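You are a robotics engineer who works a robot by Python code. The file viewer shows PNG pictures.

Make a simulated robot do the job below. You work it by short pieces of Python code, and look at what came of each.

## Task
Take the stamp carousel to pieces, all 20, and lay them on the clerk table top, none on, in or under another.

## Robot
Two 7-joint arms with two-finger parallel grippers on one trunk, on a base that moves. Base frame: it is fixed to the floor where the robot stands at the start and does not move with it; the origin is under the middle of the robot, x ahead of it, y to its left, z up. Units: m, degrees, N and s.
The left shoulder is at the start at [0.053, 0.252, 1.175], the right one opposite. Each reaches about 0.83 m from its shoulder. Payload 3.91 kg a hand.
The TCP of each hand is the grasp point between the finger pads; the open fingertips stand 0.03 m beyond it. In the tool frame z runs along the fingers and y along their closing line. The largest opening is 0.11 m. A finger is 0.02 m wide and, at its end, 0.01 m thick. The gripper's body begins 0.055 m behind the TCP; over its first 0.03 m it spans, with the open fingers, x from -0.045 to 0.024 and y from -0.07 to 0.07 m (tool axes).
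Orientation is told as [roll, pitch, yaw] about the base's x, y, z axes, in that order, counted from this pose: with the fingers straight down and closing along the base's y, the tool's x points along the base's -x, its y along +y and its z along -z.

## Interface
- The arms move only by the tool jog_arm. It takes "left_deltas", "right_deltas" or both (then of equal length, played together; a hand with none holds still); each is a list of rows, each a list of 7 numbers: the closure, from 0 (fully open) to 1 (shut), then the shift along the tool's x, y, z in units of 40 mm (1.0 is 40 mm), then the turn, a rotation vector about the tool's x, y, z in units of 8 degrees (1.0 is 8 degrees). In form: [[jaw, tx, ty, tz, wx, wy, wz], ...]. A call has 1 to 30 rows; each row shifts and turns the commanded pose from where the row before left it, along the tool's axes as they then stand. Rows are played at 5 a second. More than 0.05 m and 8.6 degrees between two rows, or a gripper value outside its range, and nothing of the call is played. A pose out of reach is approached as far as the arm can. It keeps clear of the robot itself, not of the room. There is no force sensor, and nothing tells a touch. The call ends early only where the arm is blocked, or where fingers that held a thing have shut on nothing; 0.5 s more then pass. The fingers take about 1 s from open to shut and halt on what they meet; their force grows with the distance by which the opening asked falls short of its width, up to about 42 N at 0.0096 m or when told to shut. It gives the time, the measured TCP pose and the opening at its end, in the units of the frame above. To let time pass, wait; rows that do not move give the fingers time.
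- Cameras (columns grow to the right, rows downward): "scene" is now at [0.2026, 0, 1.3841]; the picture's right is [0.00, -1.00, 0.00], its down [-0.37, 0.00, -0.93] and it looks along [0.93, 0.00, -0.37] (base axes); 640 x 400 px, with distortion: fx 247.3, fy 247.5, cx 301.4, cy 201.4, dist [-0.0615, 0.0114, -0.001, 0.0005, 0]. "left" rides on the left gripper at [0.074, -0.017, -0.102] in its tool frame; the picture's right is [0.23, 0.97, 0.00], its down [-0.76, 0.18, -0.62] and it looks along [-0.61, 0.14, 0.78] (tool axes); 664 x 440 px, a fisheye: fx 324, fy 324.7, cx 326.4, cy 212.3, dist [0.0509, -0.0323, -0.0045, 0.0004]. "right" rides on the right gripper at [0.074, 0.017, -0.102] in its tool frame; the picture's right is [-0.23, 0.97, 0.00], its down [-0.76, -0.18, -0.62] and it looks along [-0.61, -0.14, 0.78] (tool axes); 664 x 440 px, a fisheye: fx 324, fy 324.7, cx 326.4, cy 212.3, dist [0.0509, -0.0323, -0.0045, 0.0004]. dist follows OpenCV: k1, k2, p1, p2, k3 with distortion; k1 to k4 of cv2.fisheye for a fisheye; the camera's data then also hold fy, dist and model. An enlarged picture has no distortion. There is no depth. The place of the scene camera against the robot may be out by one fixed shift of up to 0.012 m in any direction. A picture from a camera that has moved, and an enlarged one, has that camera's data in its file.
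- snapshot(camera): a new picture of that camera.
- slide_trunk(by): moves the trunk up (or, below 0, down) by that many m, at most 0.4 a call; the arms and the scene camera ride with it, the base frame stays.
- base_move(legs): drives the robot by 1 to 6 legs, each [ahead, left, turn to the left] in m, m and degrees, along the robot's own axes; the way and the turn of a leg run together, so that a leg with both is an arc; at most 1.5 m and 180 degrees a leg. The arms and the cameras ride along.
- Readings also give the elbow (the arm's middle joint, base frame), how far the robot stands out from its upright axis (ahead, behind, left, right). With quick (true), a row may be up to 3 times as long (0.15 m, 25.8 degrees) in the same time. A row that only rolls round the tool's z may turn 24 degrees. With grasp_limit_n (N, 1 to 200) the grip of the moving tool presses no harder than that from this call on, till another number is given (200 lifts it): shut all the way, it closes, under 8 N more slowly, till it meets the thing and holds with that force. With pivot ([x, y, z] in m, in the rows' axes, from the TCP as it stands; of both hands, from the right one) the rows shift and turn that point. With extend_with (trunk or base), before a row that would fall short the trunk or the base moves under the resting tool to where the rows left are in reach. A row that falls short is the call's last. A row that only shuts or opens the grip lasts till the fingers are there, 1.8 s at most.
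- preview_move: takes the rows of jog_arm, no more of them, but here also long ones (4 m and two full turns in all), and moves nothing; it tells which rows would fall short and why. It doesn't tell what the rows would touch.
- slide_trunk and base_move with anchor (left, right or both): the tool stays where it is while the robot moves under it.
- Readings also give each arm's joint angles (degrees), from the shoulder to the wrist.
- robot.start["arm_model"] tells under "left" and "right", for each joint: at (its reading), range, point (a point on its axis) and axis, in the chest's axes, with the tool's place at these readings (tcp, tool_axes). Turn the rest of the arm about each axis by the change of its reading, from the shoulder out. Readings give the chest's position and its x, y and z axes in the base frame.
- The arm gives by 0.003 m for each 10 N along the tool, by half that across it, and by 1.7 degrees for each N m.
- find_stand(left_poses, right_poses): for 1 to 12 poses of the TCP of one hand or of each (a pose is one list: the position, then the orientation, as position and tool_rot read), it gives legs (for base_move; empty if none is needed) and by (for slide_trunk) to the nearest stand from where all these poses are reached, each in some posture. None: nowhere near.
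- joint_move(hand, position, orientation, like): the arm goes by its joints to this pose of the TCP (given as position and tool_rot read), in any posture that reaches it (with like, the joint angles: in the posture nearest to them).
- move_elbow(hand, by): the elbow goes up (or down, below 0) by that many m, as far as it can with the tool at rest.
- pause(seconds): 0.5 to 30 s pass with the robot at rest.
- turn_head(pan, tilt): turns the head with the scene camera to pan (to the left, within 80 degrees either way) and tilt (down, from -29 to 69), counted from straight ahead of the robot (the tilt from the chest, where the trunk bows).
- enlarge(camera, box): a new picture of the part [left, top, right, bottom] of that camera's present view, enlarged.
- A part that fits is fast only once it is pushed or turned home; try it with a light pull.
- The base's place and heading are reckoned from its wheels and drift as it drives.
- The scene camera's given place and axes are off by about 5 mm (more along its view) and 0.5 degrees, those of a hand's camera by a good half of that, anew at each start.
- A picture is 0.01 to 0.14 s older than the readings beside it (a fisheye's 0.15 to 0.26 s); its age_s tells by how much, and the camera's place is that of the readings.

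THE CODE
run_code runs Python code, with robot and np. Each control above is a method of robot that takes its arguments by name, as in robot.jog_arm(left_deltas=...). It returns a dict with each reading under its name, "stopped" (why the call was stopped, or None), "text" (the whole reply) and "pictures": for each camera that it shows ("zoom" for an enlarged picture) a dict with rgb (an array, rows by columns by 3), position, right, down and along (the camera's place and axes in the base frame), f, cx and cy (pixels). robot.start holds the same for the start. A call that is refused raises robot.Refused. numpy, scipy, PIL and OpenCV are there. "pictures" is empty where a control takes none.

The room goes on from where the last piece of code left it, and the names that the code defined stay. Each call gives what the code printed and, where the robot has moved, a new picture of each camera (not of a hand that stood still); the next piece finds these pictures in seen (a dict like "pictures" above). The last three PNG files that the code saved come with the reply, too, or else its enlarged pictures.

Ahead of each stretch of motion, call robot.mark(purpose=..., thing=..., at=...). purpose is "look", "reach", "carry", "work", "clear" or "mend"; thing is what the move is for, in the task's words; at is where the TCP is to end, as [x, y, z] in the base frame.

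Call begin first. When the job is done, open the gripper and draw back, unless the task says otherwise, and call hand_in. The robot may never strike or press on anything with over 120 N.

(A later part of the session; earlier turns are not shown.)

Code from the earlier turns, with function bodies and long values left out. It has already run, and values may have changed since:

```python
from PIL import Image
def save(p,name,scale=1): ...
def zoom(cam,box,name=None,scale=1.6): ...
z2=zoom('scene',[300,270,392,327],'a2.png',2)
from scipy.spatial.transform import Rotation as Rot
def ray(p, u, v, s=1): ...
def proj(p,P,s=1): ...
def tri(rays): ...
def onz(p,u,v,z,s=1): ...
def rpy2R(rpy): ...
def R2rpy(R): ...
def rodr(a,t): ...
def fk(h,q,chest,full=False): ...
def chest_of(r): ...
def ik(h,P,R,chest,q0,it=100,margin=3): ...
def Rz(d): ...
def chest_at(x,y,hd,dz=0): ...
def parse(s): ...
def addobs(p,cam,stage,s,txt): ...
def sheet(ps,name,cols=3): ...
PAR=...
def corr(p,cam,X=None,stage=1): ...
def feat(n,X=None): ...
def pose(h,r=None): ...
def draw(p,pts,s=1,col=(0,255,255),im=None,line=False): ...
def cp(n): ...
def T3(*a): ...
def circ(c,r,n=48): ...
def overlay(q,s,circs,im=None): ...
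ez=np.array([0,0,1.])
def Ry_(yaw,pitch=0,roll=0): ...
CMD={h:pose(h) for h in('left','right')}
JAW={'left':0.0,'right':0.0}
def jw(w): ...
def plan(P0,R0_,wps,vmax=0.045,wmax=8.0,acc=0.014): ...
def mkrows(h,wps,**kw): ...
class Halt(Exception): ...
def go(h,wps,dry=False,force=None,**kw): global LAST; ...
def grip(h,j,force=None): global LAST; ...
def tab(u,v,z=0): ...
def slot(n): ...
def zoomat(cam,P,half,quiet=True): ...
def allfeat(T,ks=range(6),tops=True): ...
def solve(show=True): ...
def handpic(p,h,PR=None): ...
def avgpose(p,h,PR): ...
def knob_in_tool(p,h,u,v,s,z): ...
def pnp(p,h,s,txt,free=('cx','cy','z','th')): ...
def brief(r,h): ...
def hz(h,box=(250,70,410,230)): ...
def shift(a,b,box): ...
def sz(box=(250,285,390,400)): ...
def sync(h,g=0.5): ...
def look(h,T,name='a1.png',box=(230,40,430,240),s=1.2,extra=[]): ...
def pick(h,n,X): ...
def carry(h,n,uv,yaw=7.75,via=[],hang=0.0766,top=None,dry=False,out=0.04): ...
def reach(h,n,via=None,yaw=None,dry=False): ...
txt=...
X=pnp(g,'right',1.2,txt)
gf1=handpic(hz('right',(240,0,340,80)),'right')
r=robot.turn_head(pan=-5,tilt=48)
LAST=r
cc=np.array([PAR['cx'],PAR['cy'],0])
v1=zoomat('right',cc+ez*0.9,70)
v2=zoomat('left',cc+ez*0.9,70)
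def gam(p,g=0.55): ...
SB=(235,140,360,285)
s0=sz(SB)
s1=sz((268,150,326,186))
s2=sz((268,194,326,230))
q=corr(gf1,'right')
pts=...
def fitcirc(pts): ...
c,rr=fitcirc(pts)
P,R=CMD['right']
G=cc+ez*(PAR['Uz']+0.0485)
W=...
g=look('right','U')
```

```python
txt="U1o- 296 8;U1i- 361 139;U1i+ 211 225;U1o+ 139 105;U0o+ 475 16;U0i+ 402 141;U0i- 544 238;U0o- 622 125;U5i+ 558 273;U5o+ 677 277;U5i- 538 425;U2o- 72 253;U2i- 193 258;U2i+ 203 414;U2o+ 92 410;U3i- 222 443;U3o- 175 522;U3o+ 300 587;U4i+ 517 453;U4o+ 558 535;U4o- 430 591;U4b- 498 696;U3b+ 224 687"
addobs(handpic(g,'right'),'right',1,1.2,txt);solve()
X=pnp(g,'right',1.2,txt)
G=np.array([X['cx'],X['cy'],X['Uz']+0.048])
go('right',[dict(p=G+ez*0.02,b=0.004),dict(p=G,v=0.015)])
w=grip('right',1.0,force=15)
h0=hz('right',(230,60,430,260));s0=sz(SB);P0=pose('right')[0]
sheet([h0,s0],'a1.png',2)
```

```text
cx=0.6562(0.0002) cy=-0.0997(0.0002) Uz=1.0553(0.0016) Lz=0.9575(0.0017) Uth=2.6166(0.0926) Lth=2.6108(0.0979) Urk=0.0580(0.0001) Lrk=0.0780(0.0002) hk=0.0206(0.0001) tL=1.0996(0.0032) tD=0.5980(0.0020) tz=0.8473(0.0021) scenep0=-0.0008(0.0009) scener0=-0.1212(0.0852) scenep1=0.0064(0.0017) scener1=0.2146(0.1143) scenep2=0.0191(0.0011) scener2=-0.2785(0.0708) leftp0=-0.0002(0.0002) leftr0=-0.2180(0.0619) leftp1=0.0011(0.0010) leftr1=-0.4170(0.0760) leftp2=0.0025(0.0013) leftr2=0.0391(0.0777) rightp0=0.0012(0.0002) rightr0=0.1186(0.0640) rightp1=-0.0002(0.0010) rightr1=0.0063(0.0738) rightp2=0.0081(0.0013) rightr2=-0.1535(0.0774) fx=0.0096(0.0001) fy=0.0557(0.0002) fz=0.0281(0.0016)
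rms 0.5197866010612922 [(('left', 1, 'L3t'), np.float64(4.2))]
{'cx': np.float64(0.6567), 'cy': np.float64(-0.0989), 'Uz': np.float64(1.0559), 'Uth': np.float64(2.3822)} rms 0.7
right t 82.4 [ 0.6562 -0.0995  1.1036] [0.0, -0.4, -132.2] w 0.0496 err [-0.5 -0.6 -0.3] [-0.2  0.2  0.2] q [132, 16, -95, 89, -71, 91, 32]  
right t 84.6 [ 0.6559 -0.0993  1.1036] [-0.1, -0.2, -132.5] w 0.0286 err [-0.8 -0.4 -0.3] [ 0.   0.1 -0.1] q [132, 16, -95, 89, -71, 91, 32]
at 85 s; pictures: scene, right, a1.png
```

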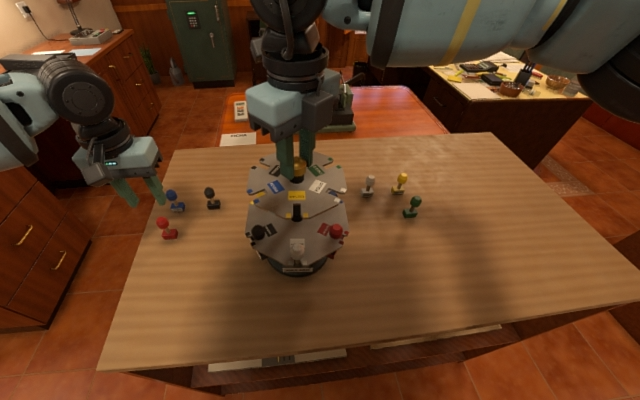

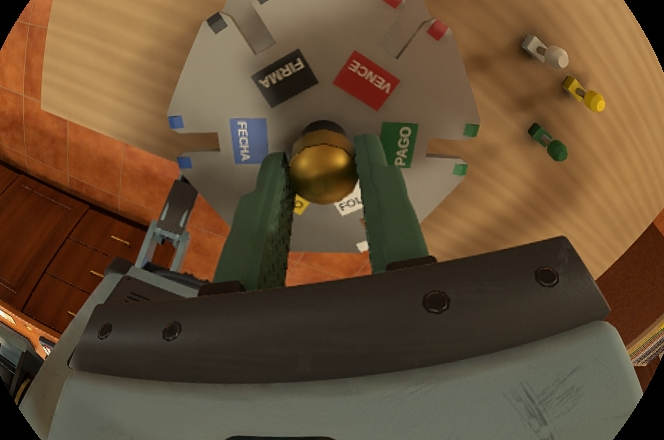

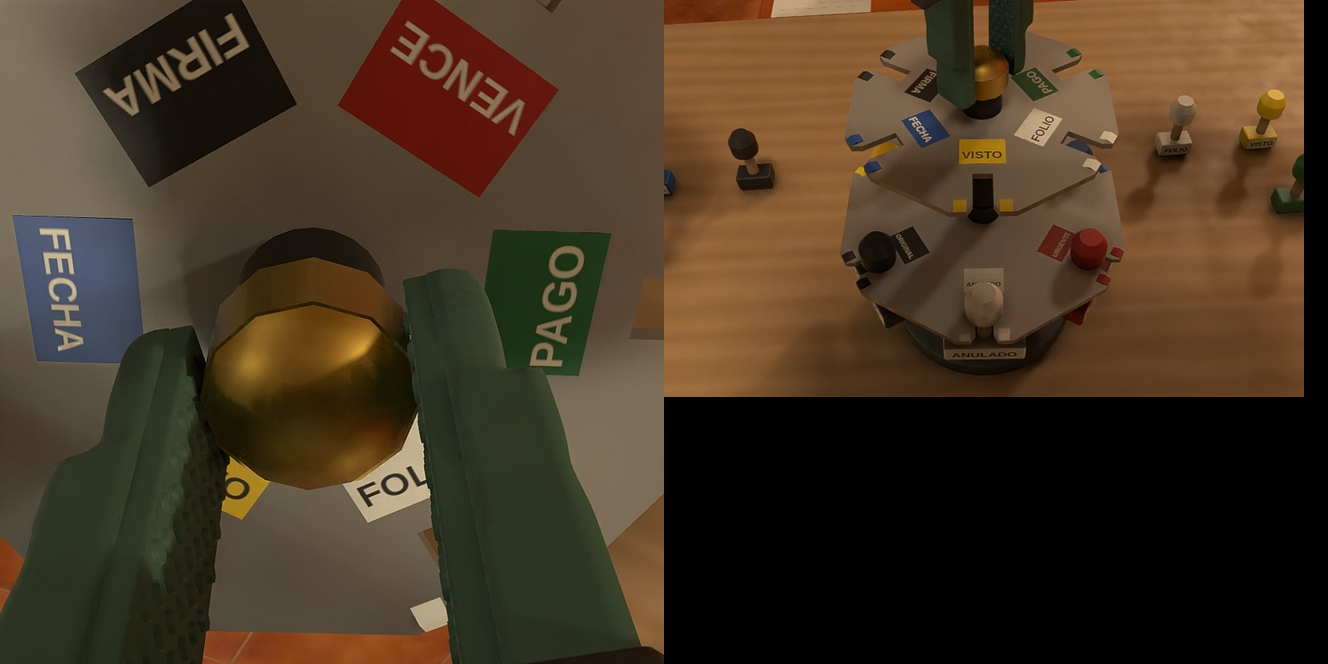

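```python
FB=(265,240,330,280)
f0=sz(FB)
P,R=CMD['right']
robot.mark(purpose='work',thing='brass finial of the stamp carousel',at=(P+ez*0.04).tolist())
go('right',[dict(p=P+ez*0.003,v=0.002)])
h1=hz('right',(230,60,430,260));s1=sz(SB);f1=sz(FB)
print('rise',pose('right')[0]-P0)
print('hand: label',shift(h0,h1,(90,20,280,160)),'finial',shift(h0,h1,(230,290,400,480)))
print('scene: upper',shift(s0,s1,(290,130,400,170)),'lower',shift(s0,s1,(370,220,460,290)),'foot',shift(f0,f1,(150,290,480,380)))
sheet([h1,f1],'a1.png',2)
```

```text
right t 85.2 [ 0.6559 -0.0993  1.1037] [-0.1, -0.3, -132.5] w 0.0286 err [-0.8 -0.4 -3.2] [-0.1  0.2 -0.1] q [132, 16, -95, 89, -71, 91, 32]  
rise [0.     0.     0.0001]
hand: label (0, 0, 1.0) finial (0, 0, 1.0)
scene: upper (0, 0, 0.99) lower (0, 0, 0.99) foot (0, 1, 0.99)
at 85 s; pictures: scene, a1.png
```

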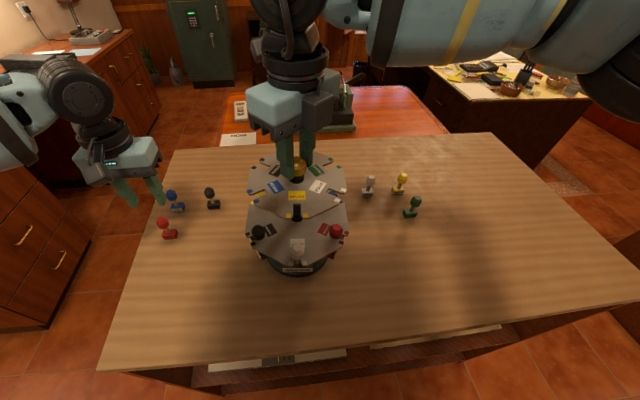

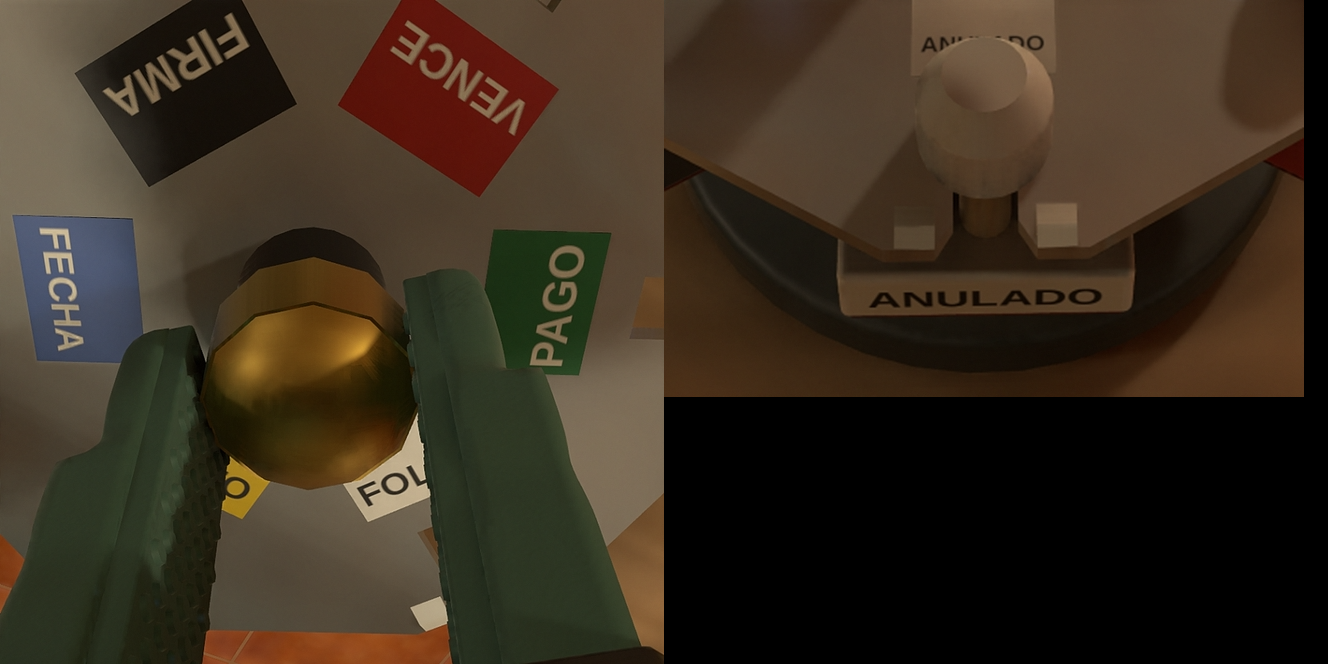

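```python
def rawrows(h,rows,force=None):
    global LAST
    rows=[[float(a) for a in r] for r in rows]
    t=robot.preview_move(**{h+'_deltas':rows})['text']
    if 'every row is in reach' not in t: raise Halt(t)
    a={h+'_deltas':rows}
    if force: a['grasp_limit_n']=force
    LAST=robot.jog_arm(**a);P,R=CMD[h]
    for r in rows: P=P+R@np.array(r[1:4])*0.04;R=R@Rot.from_rotvec(np.array(r[4:])*8,degrees=True).as_matrix()
    CMD[h]=(P,R);JAW[h]=rows[-1][0];ex=brief(LAST,h)
    if LAST['stopped'] or any(('stopped' in e) or ('short' in e) for e in ex):
        CMD[h]=pose(h);raise Halt(str(ex))
rawrows('right',[[1,0,0,0.05,0,0,0],[1,0,0,0,0,0,-0.75],[1,0,0,0,0,0,-1],[1,0,0,0,0,0,-1],[1,0,0,0,0,0,-1]])
h1=hz('right',(230,60,430,260));s1=sz(SB)
print('rise',pose('right')[0]-P0)
print('finial',shift(h0,h1,(230,290,400,480)))
print('scene: upper',shift(s0,s1,(290,130,400,170)),'lower',shift(s0,s1,(370,220,460,290)))
sheet([h1,s1],'a1.png',2)
```

```text
right t 86.7 [ 0.6555 -0.0991  1.105 ] [-0.1, -0.1, -102.3] w 0.0287 err [-1.2 -0.2  0.1] [0.  0.  0.1] q [130, 16, -92, 89, -73, 93, 2]  
rise [-0.0004  0.0002  0.0014]
finial (0, 5, 0.7)
scene: upper (1, 0, 0.96) lower (0, 0, 0.99)
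at 87 s; pictures: scene, right, a1.png
```

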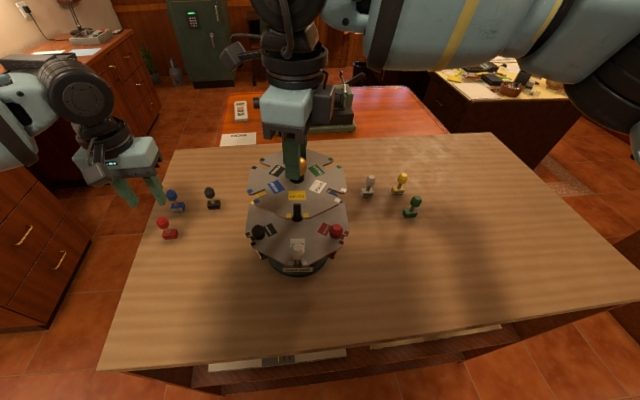

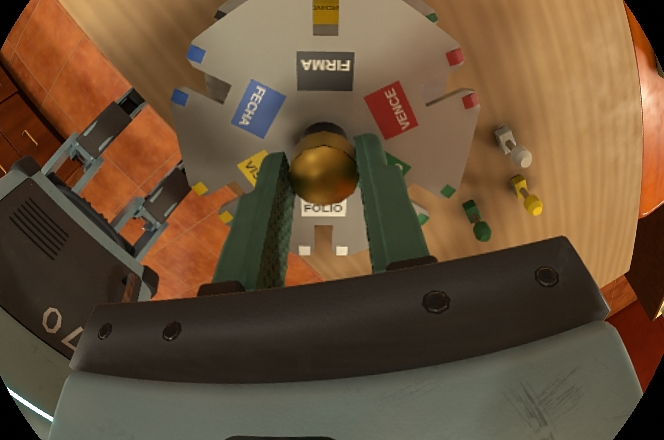

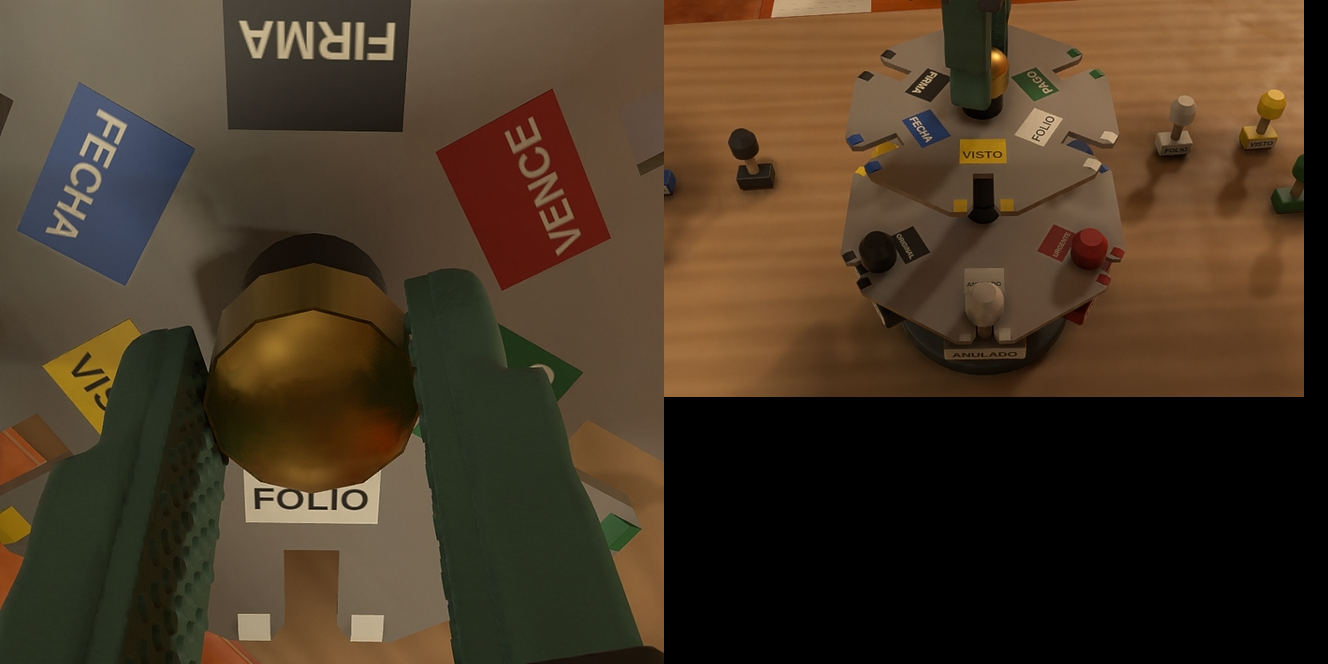

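```python
Xa=pnp(h0,'right',1,"U1i- 297 104;U1i+ 149 187;U1o+ 75 72;U0i+ 338 104;U0i- 480 197;U0o- 558 89;U5i+ 493 230;U5o+ 611 233;U5o- 578 375;U2o- 12 214;U2i- 132 218;U2o+ 36 361;U3o+ 242 520;U4o- 368 522")
Xb=pnp(h1,'right',1,"U1i- 403 131;U1i+ 228 129;U0i+ 436 151;U0o+ 553 89;U0o- 611 238;U0i- 501 290;U2o- 79 82;U2i- 195 148;U2i+ 125 286;U2o+ 17 230;U4o- 244 522;U4o+ 378 524;U3i- 131 320;U3o- 42 365")
print(CMD['right'][0])
rawrows('right',[[1,0,0,-0.004,0,0,-0.9375]]*6)
h2=hz('right',(230,60,430,260));s1=sz(SB)
print('rise',pose('right')[0]-P0)
print('finial',shift(h1,h2,(230,290,400,480)))
print('scene: upper',shift(s0,s1,(290,130,400,170)),'lower',shift(s0,s1,(370,220,460,290)))
sheet([h2,s1],'a1.png',2)
```

```text
{'cx': np.float64(0.6568), 'cy': np.float64(-0.0985), 'Uz': np.float64(1.0579), 'Uth': np.float64(32.7942)} rms 0.73
{'cx': np.float64(0.6566), 'cy': np.float64(-0.0998), 'Uz': np.float64(1.0572), 'Uth': np.float64(3.8539)} rms 0.83
[ 0.6567 -0.0989  1.1049]
right t 88.2 [ 0.6555 -0.0992  1.1054] [-0.1, -0.2, -57.4] w 0.0288 err [-1.2 -0.3 -0.5] [-0.1 -0.1 -0. ] q [127, 16, -88, 89, -76, 96, -42]  
rise [-0.0004  0.0001  0.0018]
finial (79, 91, 0.53)
scene: upper (0, 1, 0.94) lower (0, 1, 0.98)
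at 88 s; pictures: scene, right, a1.png
```

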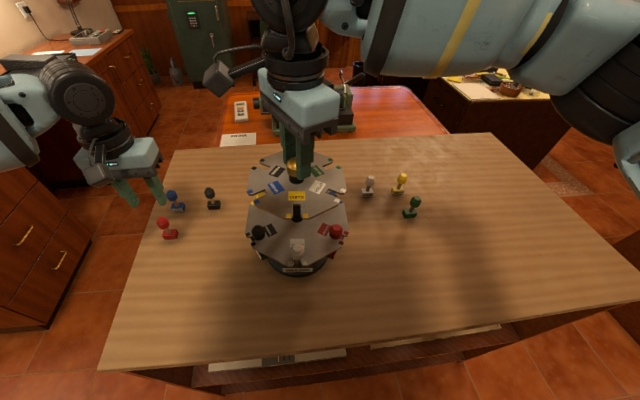

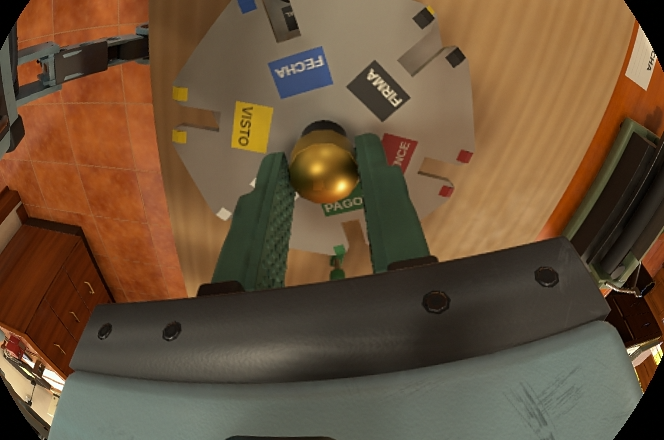

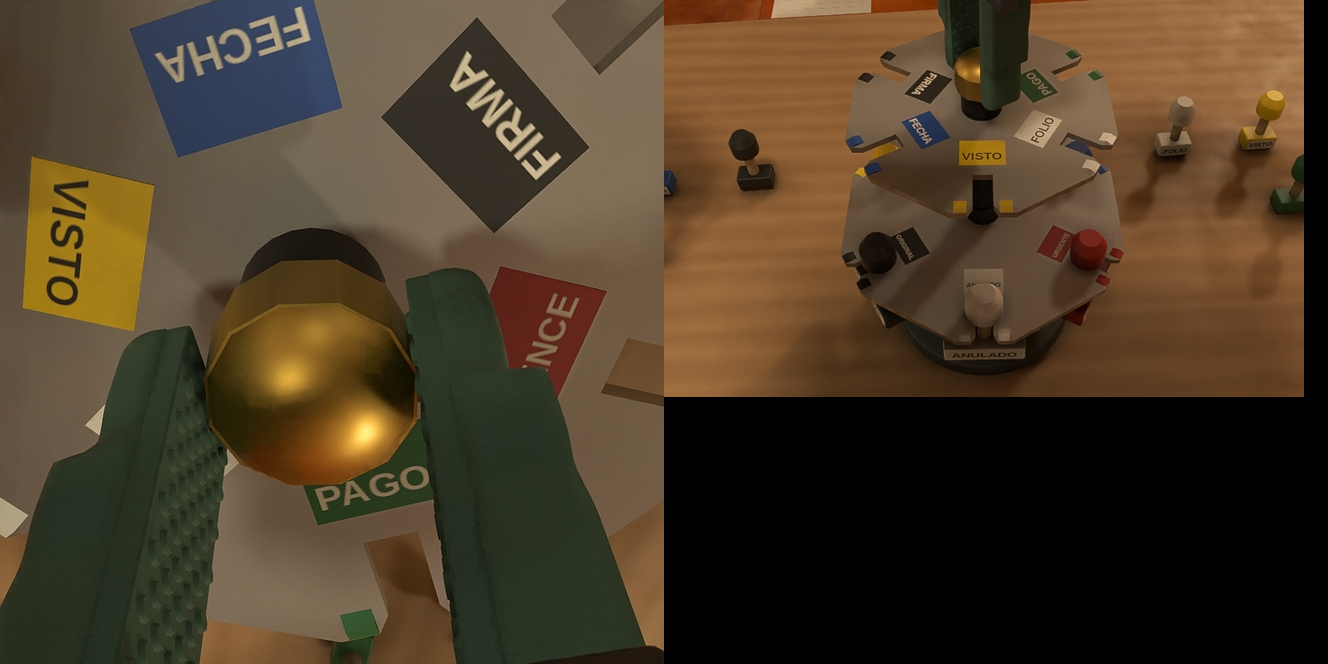

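```python
h3=hz('right',(280,115,370,215))
q=corr(handpic(h3,'right'),'right')
P,R=CMD['right']
pts=[np.array([P[0],P[1],1.0572+0.031])+0.015*np.array([np.cos(np.radians(a)),np.sin(np.radians(a)),0]) for a in np.arange(12)*30+2.6]
Image.fromarray(draw(q,pts,1)).save('a1.png')
```

```text
at 88 s; pictures: a1.png
```

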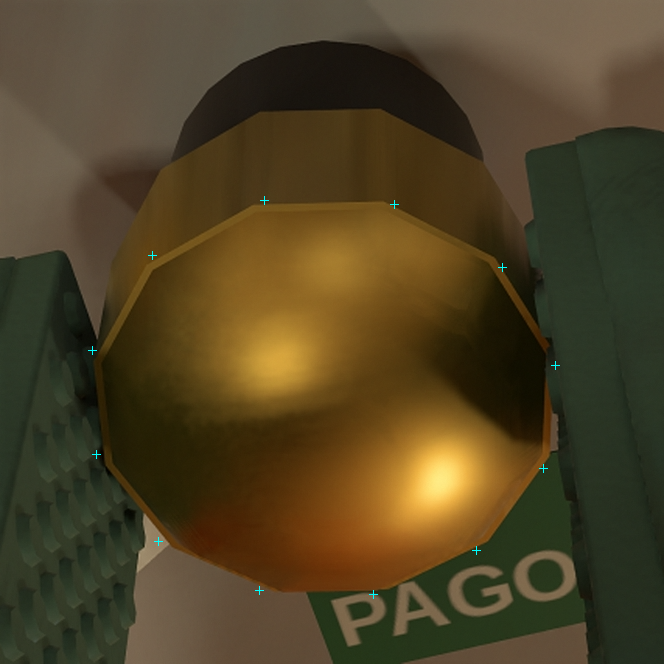

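```python
h2=hz('right',(230,60,430,260));s0=sz(SB);f0=sz(FB);P1=pose('right')[0]
rawrows('right',[[1,0,0,0,0,0,0]]+[[1,0,0,-0.03125,0,0,0]]*4,force=40)
h3=hz('right',(230,60,430,260));s1=sz(SB);f1=sz(FB)
print('rise',pose('right')[0]-P1)
print('hand: label',shift(h2,h3,(140,10,330,150)),'finial',shift(h2,h3,(230,290,400,480)))
print('scene: upper',shift(s0,s1,(290,130,400,170)),'lower',shift(s0,s1,(370,220,460,290)),'foot',shift(f0,f1,(150,325,480,390)),'stamp',shift(f0,f1,(170,270,470,320)))
sheet([h3,f1],'a1.png',2)
```

```text
right t 89.4 [ 0.6556 -0.0992  1.1055] [-0.2, -0.1, -57.2] w 0.0285 err [-1.1 -0.3 -5.4] [-0.1  0.   0.2] q [127, 16, -88, 89, -76, 96, -42]  
rise [0.0001 0.     0.0001]
hand: label (16, -7, 0.81) finial (-1, -2, 0.96)
scene: upper (0, 0, 0.98) lower (0, 0, 0.99) foot (0, 1, 0.99) stamp (0, 2, 0.97)
at 89 s; pictures: scene, a1.png
```

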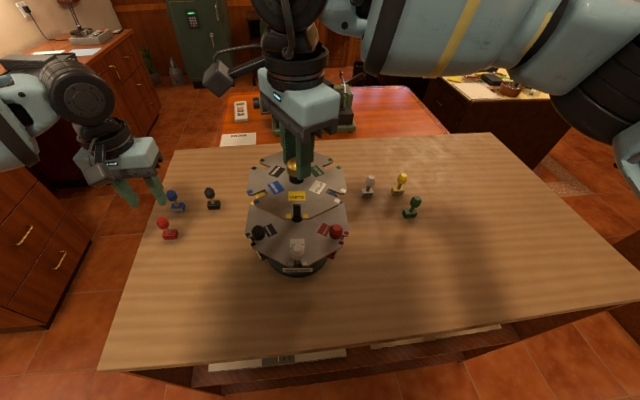

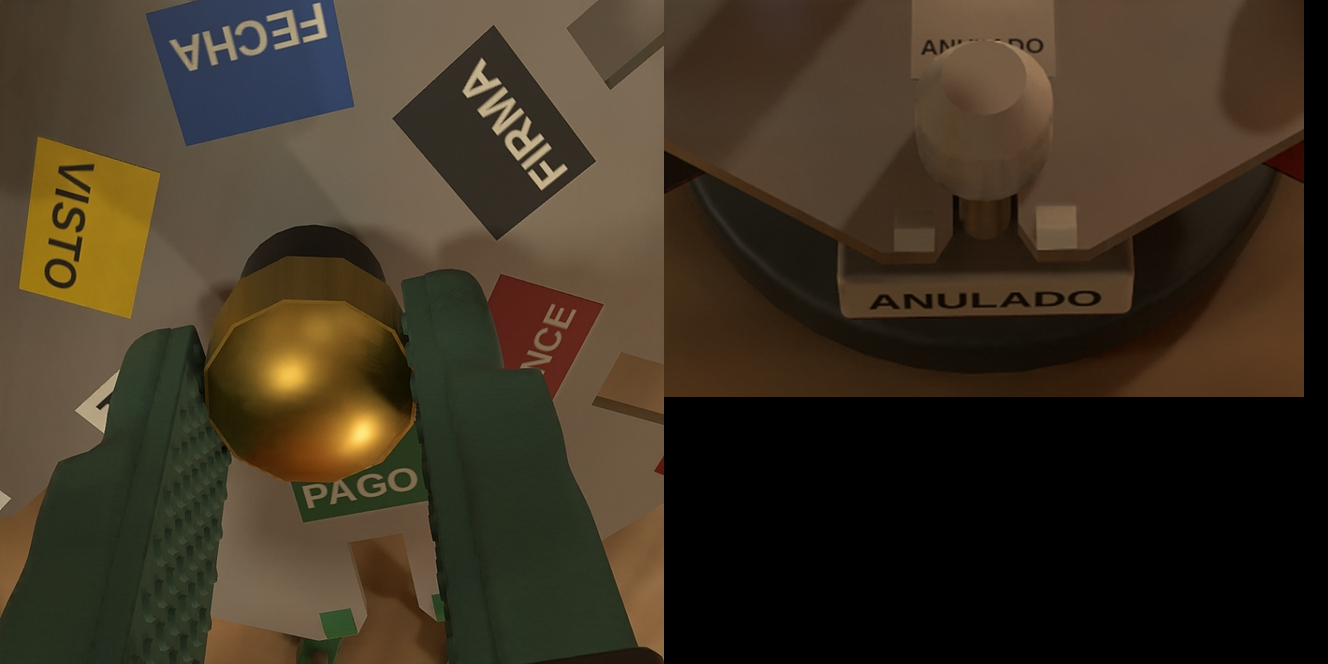

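```python
s0=sz(SB)
rawrows('right',[[1,0,0,0.0625,0,0,0]]*2+[[1,0,0,0,0,0,-0.625]]*4+[[1,0,0,0,0,0,0]])
h4=hz('right',(230,60,430,260));s1=sz(SB)
print('rise',pose('right')[0]-P1)
print('scene: upper',shift(s0,s1,(290,130,400,170)),'lower',shift(s0,s1,(370,220,460,290)))
sheet([h4,s1],'a1.png',2)
```

```text
right t 90.9 [ 0.6553 -0.0988  1.1056] [-0.1, 0.0, -37.7] w 0.0272 err [-1.4  0.1 -0.3] [ 0.  -0.  -0.3] q [126, 15, -86, 89, -78, 97, -61]  
rise [-0.0002  0.0004  0.0002]
scene: upper (0, -1, 0.95) lower (0, -1, 0.98)
at 91 s; pictures: scene, right, a1.png
```

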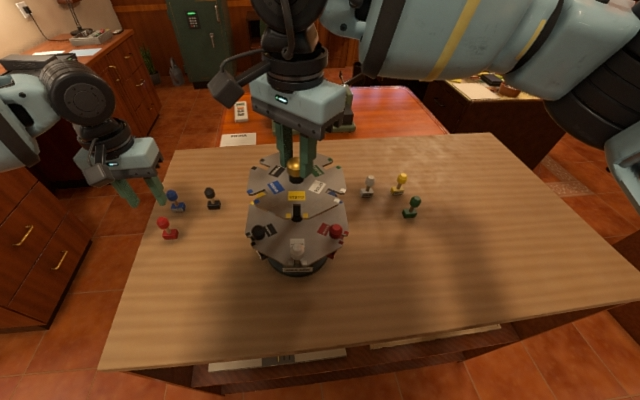

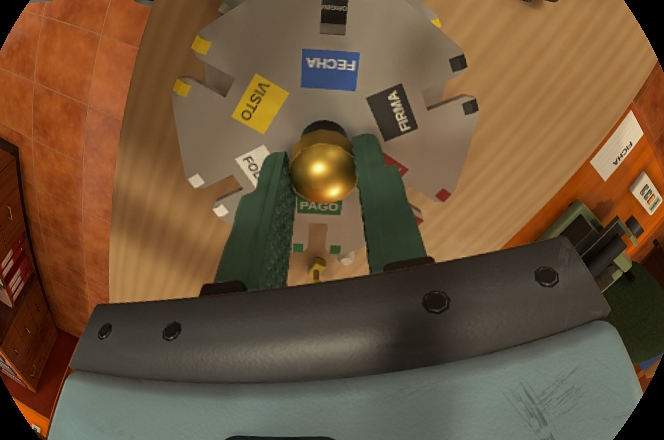

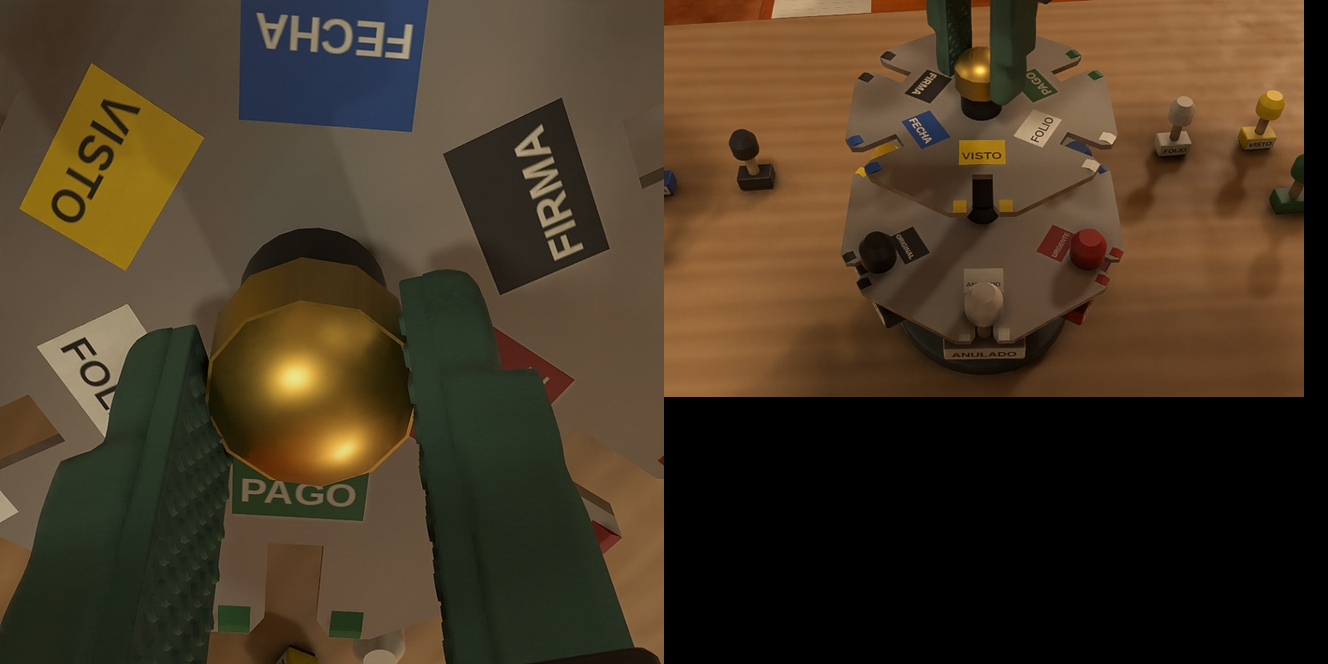

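```python
h2=hz('right',(230,60,430,260));s0=sz(SB);f0=sz(FB);P1=pose('right')[0]
rawrows('right',[[1,0,0,-0.05,0,0,0]]*2+[[1,0,0,-0.03125,0,0,0]]*4)
h3=hz('right',(230,60,430,260));s1=sz(SB);f1=sz(FB)
print('rise',pose('right')[0]-P1)
print('hand: label',shift(h2,h3,(240,10,420,140)),'finial',shift(h2,h3,(230,290,400,480)))
print('scene: upper',shift(s0,s1,(290,130,400,170)),'lower',shift(s0,s1,(370,220,460,290)),'foot',shift(f0,f1,(150,325,480,390)),'stamp',shift(f0,f1,(170,270,470,320)))
sheet([h3,f1],'a1.png',2)
```

```text
right t 92.3 [ 0.656  -0.0993  1.1058] [-0.2, 0.2, -37.3] w 0.0272 err [-0.7 -0.4 -9.1] [0.1 0.2 0.1] q [127, 16, -87, 89, -76, 97, -62]  
rise [ 0.0007 -0.0005  0.0002]
hand: label (13, 3, 0.85) finial (0, 0, 0.99)
scene: upper (2, -1, 0.94) lower (2, -1, 0.98) foot (4, 3, 0.99) stamp (7, 2, 0.95)
at 92 s; pictures: scene, a1.png
```

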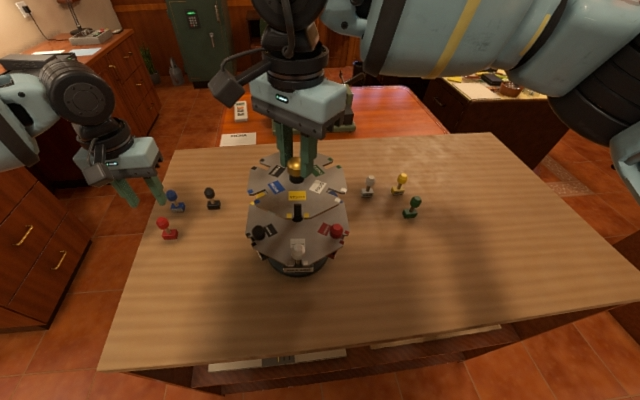

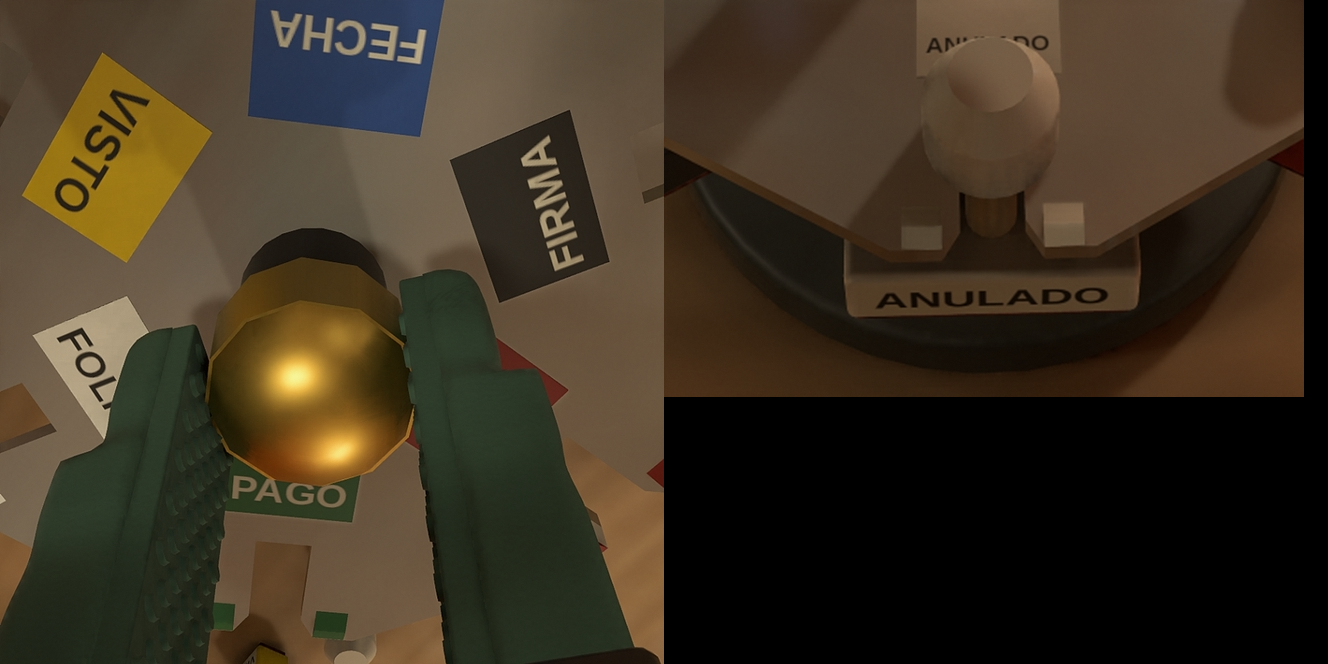

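```python
rawrows('right',[[1,0,0,0.07,0,0,0]]*3+[[1,0,0,0,0,0,-0.75]]+[[1,0,0,0,0,0,-1.25]]*7+[[1,0,0,0,0,0,-0.5]]+[[1,0,0,0,0,0,0]])
h4=hz('right',(230,60,430,260));s2=sz(SB)
print('rise',pose('right')[0]-P1)
print('scene: upper',shift(s1,s2,(290,130,400,170)),'lower',shift(s1,s2,(370,220,460,290)))
sheet([h4,s2],'a1.png',2)
```

```text
right t 94.9 [ 0.6554 -0.0996  1.1059] [-0.1, 0.1, 42.4] w 0.0272 err [-1.3 -0.7 -0.6] [-0.1 -0.1 -0.2] q [123, 15, -82, 89, -80, 100, -140]  
rise [ 0.0001 -0.0008  0.0003]
scene: upper (-1, 0, 0.95) lower (-1, 0, 0.99)
at 95 s; pictures: scene, right, a1.png
```

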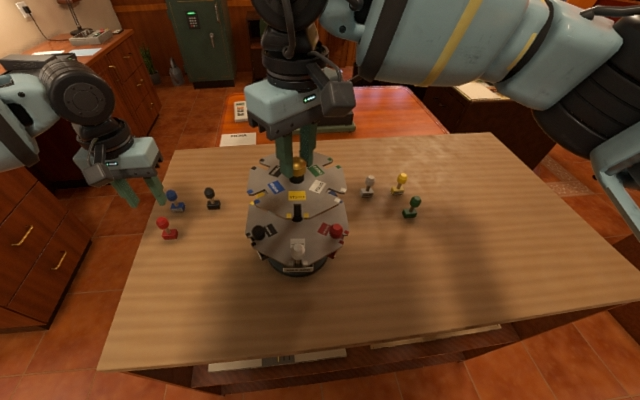

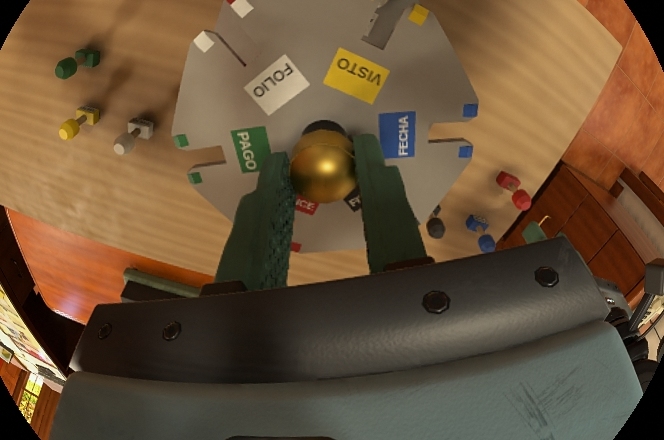

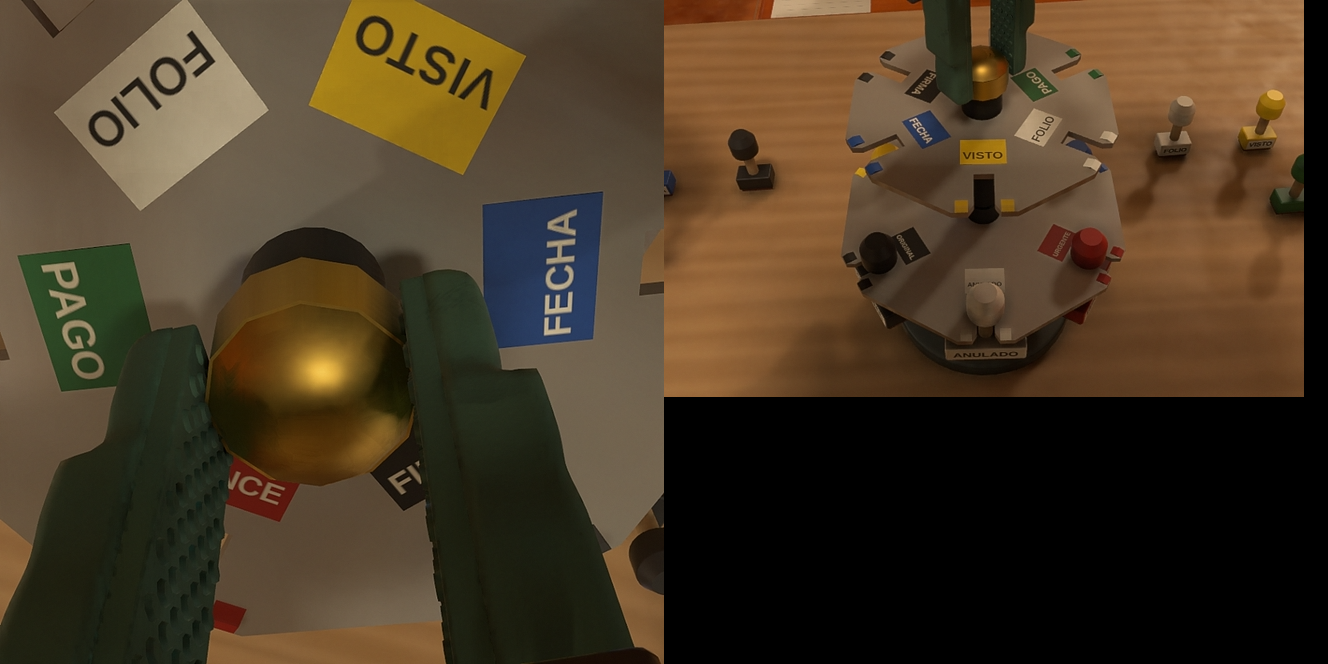

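```python
print([l for l in LAST['text'].split('\n') if 'allow' in l])
def rollrows(j,deg,step=22):
    # deg>0: counterclockwise seen from above
    a=abs(deg);n=max(2,int(np.ceil(a/step+1)));w=np.ones(n);w[0]=w[-1]=0.5;w*=a/w.sum()
    return [[j,0,0,0,0,0,-np.sign(deg)*x/8] for x in w]
rawrows('right',rollrows(1,24,12))
TURNED=12+80+24
print(robot.preview_move(right_deltas=rollrows(1,-325))['text'])
grip('right',jw(0.044))
rawrows('right',rollrows(jw(0.044),-325,23))
print([l for l in LAST['text'].split('\n') if 'allow' in l])
```

```text
["right joints allow a turn about the tool's z of: [340.0, -30.0]"]
right t 95.9 [ 0.6573 -0.1001  1.1071] [-0.1, 0.2, 66.6] w 0.0272 err [ 0.6 -1.2  0.6] [-0.1 -0.1 -0. ] q [122, 15, -81, 89, -81, 102, -164]  
every row is in reach
right t 96.4 [ 0.6578 -0.0986  1.105 ] [-0.1, 0.2, 66.7] w 0.0433 err [ 1.1  0.3 -1.5] [-0.1 -0.1  0.1] q [122, 15, -81, 89, -81, 101, -165]  
right t 100.0 [ 0.6559 -0.0985  1.1068] [0.0, 0.1, 101.2] w 0.0433 err [-0.8  0.4  0.3] [-0.  -0.1 -0.4] q [143, 13, -109, 89, -60, 80, 154]  
["right joints allow a turn about the tool's z of: [40.0, -330.0]"]
at 100 s; pictures: scene, right
```

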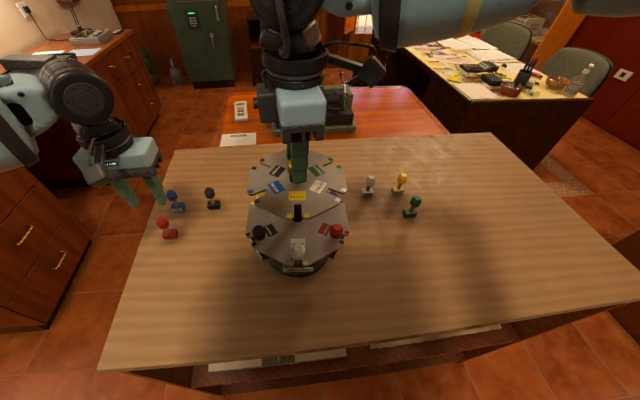

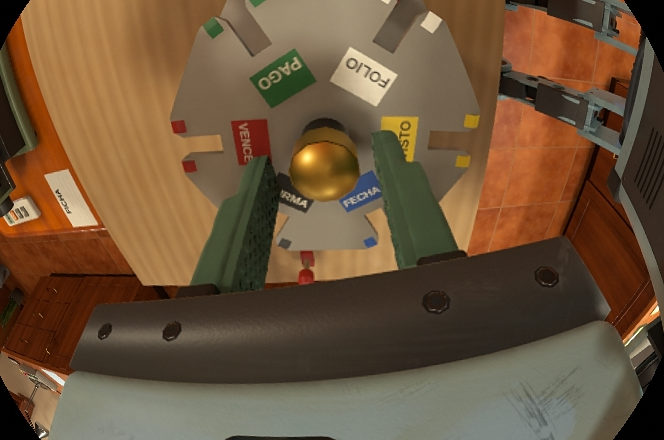

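```python
grip('right',1.0,force=40)
P1=pose('right')[0];h2=hz('right',(230,60,430,260))
rows=[[1,0,0,-0.035,0,0,-1]]+[[1,0,0,0,0,0,-2.5]]*15+[[1,0,0,-0.025,0,0,-1],[1,0,0,-0.025,0,0,-0.5]]
rawrows('right',rows);TURNED+=320
h4=hz('right',(230,60,430,260));s1=s2;s2=sz(SB)
print('rise',pose('right')[0]-P1)
print('scene: upper',shift(s1,s2,(290,130,400,170)),'lower',shift(s1,s2,(370,220,460,290)))
sheet([h2,h4],'a1.png',2)
```

```text
right t 100.8 [ 0.6562 -0.0987  1.1069] [0.0, -0.1, 101.6] w 0.0283 err [-0.5  0.2  0.4] [ 0.2 -0.1 -0. ] q [143, 13, -109, 89, -60, 80, 153]  
right t 104.8 [ 0.6567 -0.1005  1.1072] [0.1, 0.2, 61.7] w 0.0275 err [-0.  -1.6 -2.7] [-0.   0.1  0.1] q [122, 15, -81, 89, -81, 102, -160]  
rise [ 0.0005 -0.0018  0.0003]
scene: upper (1, 0, 0.96) lower (1, 0, 0.99)
at 105 s; pictures: scene, right, a1.png
```

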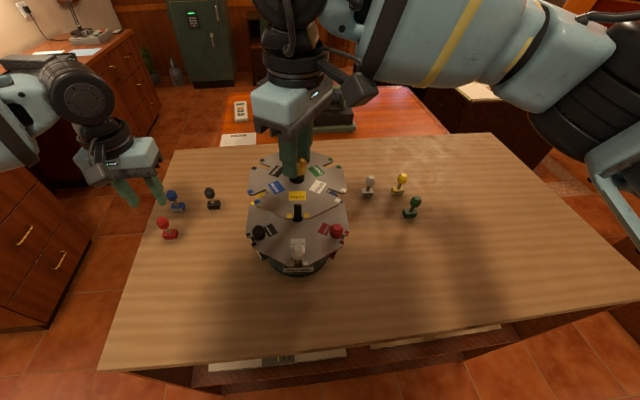

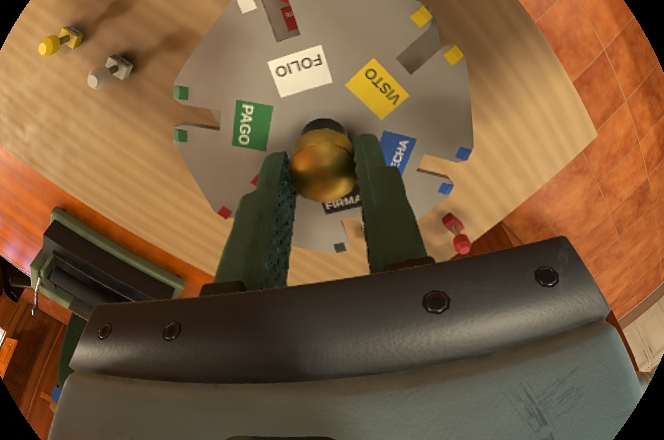

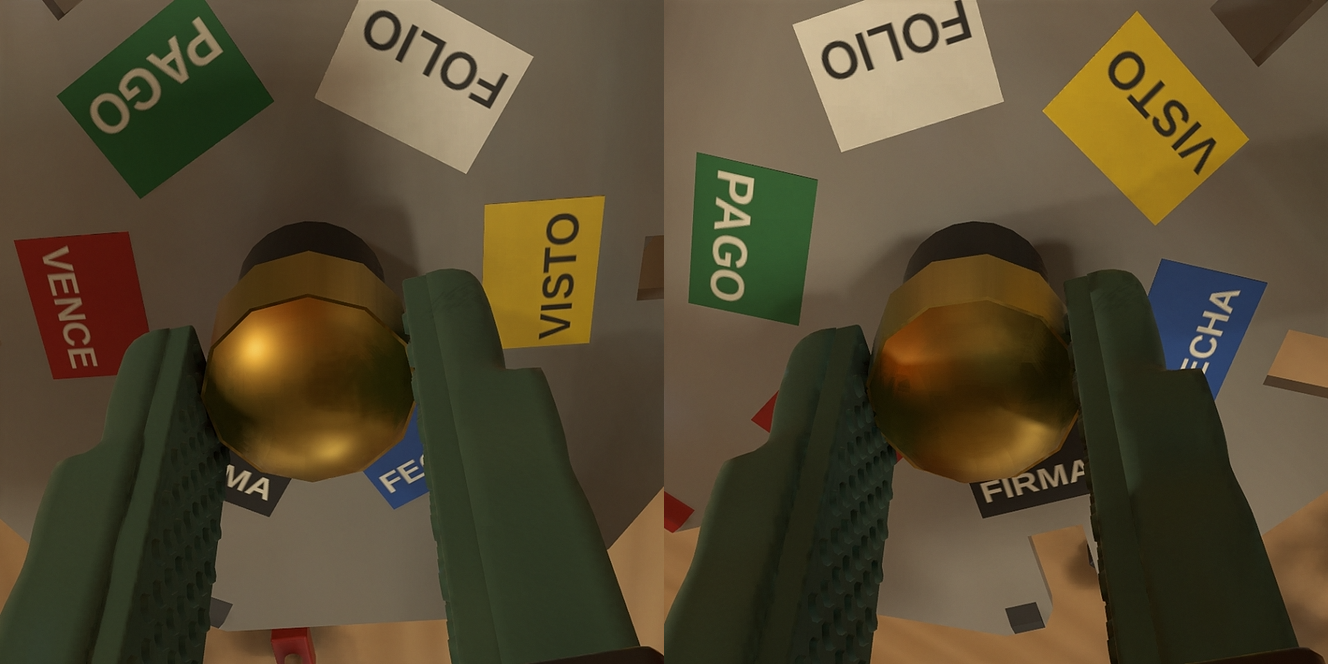

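```python
t1=sz((268,150,326,186));t2=sz((268,194,326,230));f2=sz(FB)
sheet([gam(t1),gam(t2),gam(f0),gam(f2)],'a1.png',2)
X=pnp(h4,'right',1,"U4o+ 128 24;U4i+ 178 152;U4i- 340 101;U3o+ 473 11;U3i+ 378 111;U3i- 491 225;U3o- 586 139;U5o- 33 152;U5i- 154 180;U5i+ 134 325;U5o+ 24 303;U2i+ 498 259;U2o+ 604 282;U1o- 319 518");print(CMD['right'][0])
import os;print(sorted(os.listdir('.'))[-40:])
```

```text
{'cx': np.float64(0.6565), 'cy': np.float64(-0.099), 'Uz': np.float64(1.0596), 'Uth': np.float64(5.3659)} rms 0.69
[ 0.6567 -0.0989  1.1099]
['.link', '.mark', '.new', '.shown', 'a1.png', 'a2.png', 'a3.png', 'now.json', 'pics', 'printed.txt']
at 105 s; pictures: a1.png
```

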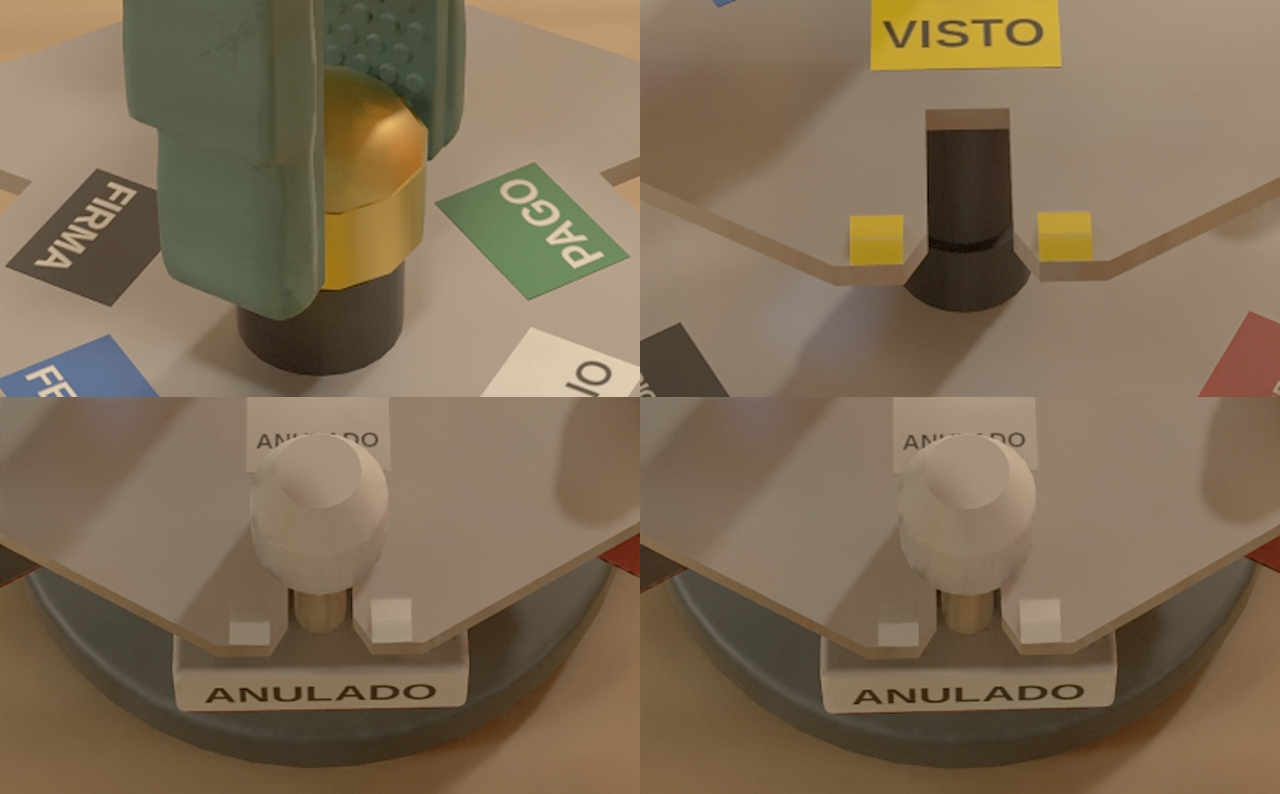

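```python
def cycle(h,down,ang=322,wopen=0.044,up0=0.0012,up1=0.0025,force=42):
    jo=jw(wopen)
    rawrows(h,[[1,0,0,down/0.04,0,0,0],[jo,0,0,0,0,0,0]]+rollrows(jo,-ang,23))
    n=int(np.ceil((ang-20)/22))
    rawrows(h,[[1,0,0,0,0,0,0],[1,0,0,-up0/0.04,0,0,0],[1,0,0,0,0,0,-1]]+[[1,0,0,0,0,0,-(ang-20)/n/8]]*n+[[1,0,0,-up1/0.08,0,0,-1],[1,0,0,-up1/0.08,0,0,-0.5]],force=force)
cycle('right',0.003,320);TURNED+=320
t3=sz((268,150,326,186));h4=hz('right',(230,60,430,260))
print('finger',shift(t1,t3,(130,60,320,300)),'tier',shift(t1,t3,(470,200,630,390)))
sheet([gam(t3),h4],'a1.png',2)
```

```text
right t 108.8 [ 0.6567 -0.1001  1.1063] [0.1, 0.1, 101.3] w 0.0439 err [-0.  -1.2 -0.6] [-0.  -0.  -0.3] q [142, 14, -107, 89, -62, 82, 154]  
right t 113.3 [ 0.6568 -0.1012  1.1074] [0.0, 0.4, 61.7] w 0.0273 err [ 0.1 -2.3 -3.2] [-0.3  0.1  0.1] q [122, 15, -81, 89, -81, 102, -160]  
finger (-1, -5, 0.96) tier (-3, -3, 1.0)
at 113 s; pictures: scene, a1.png
```

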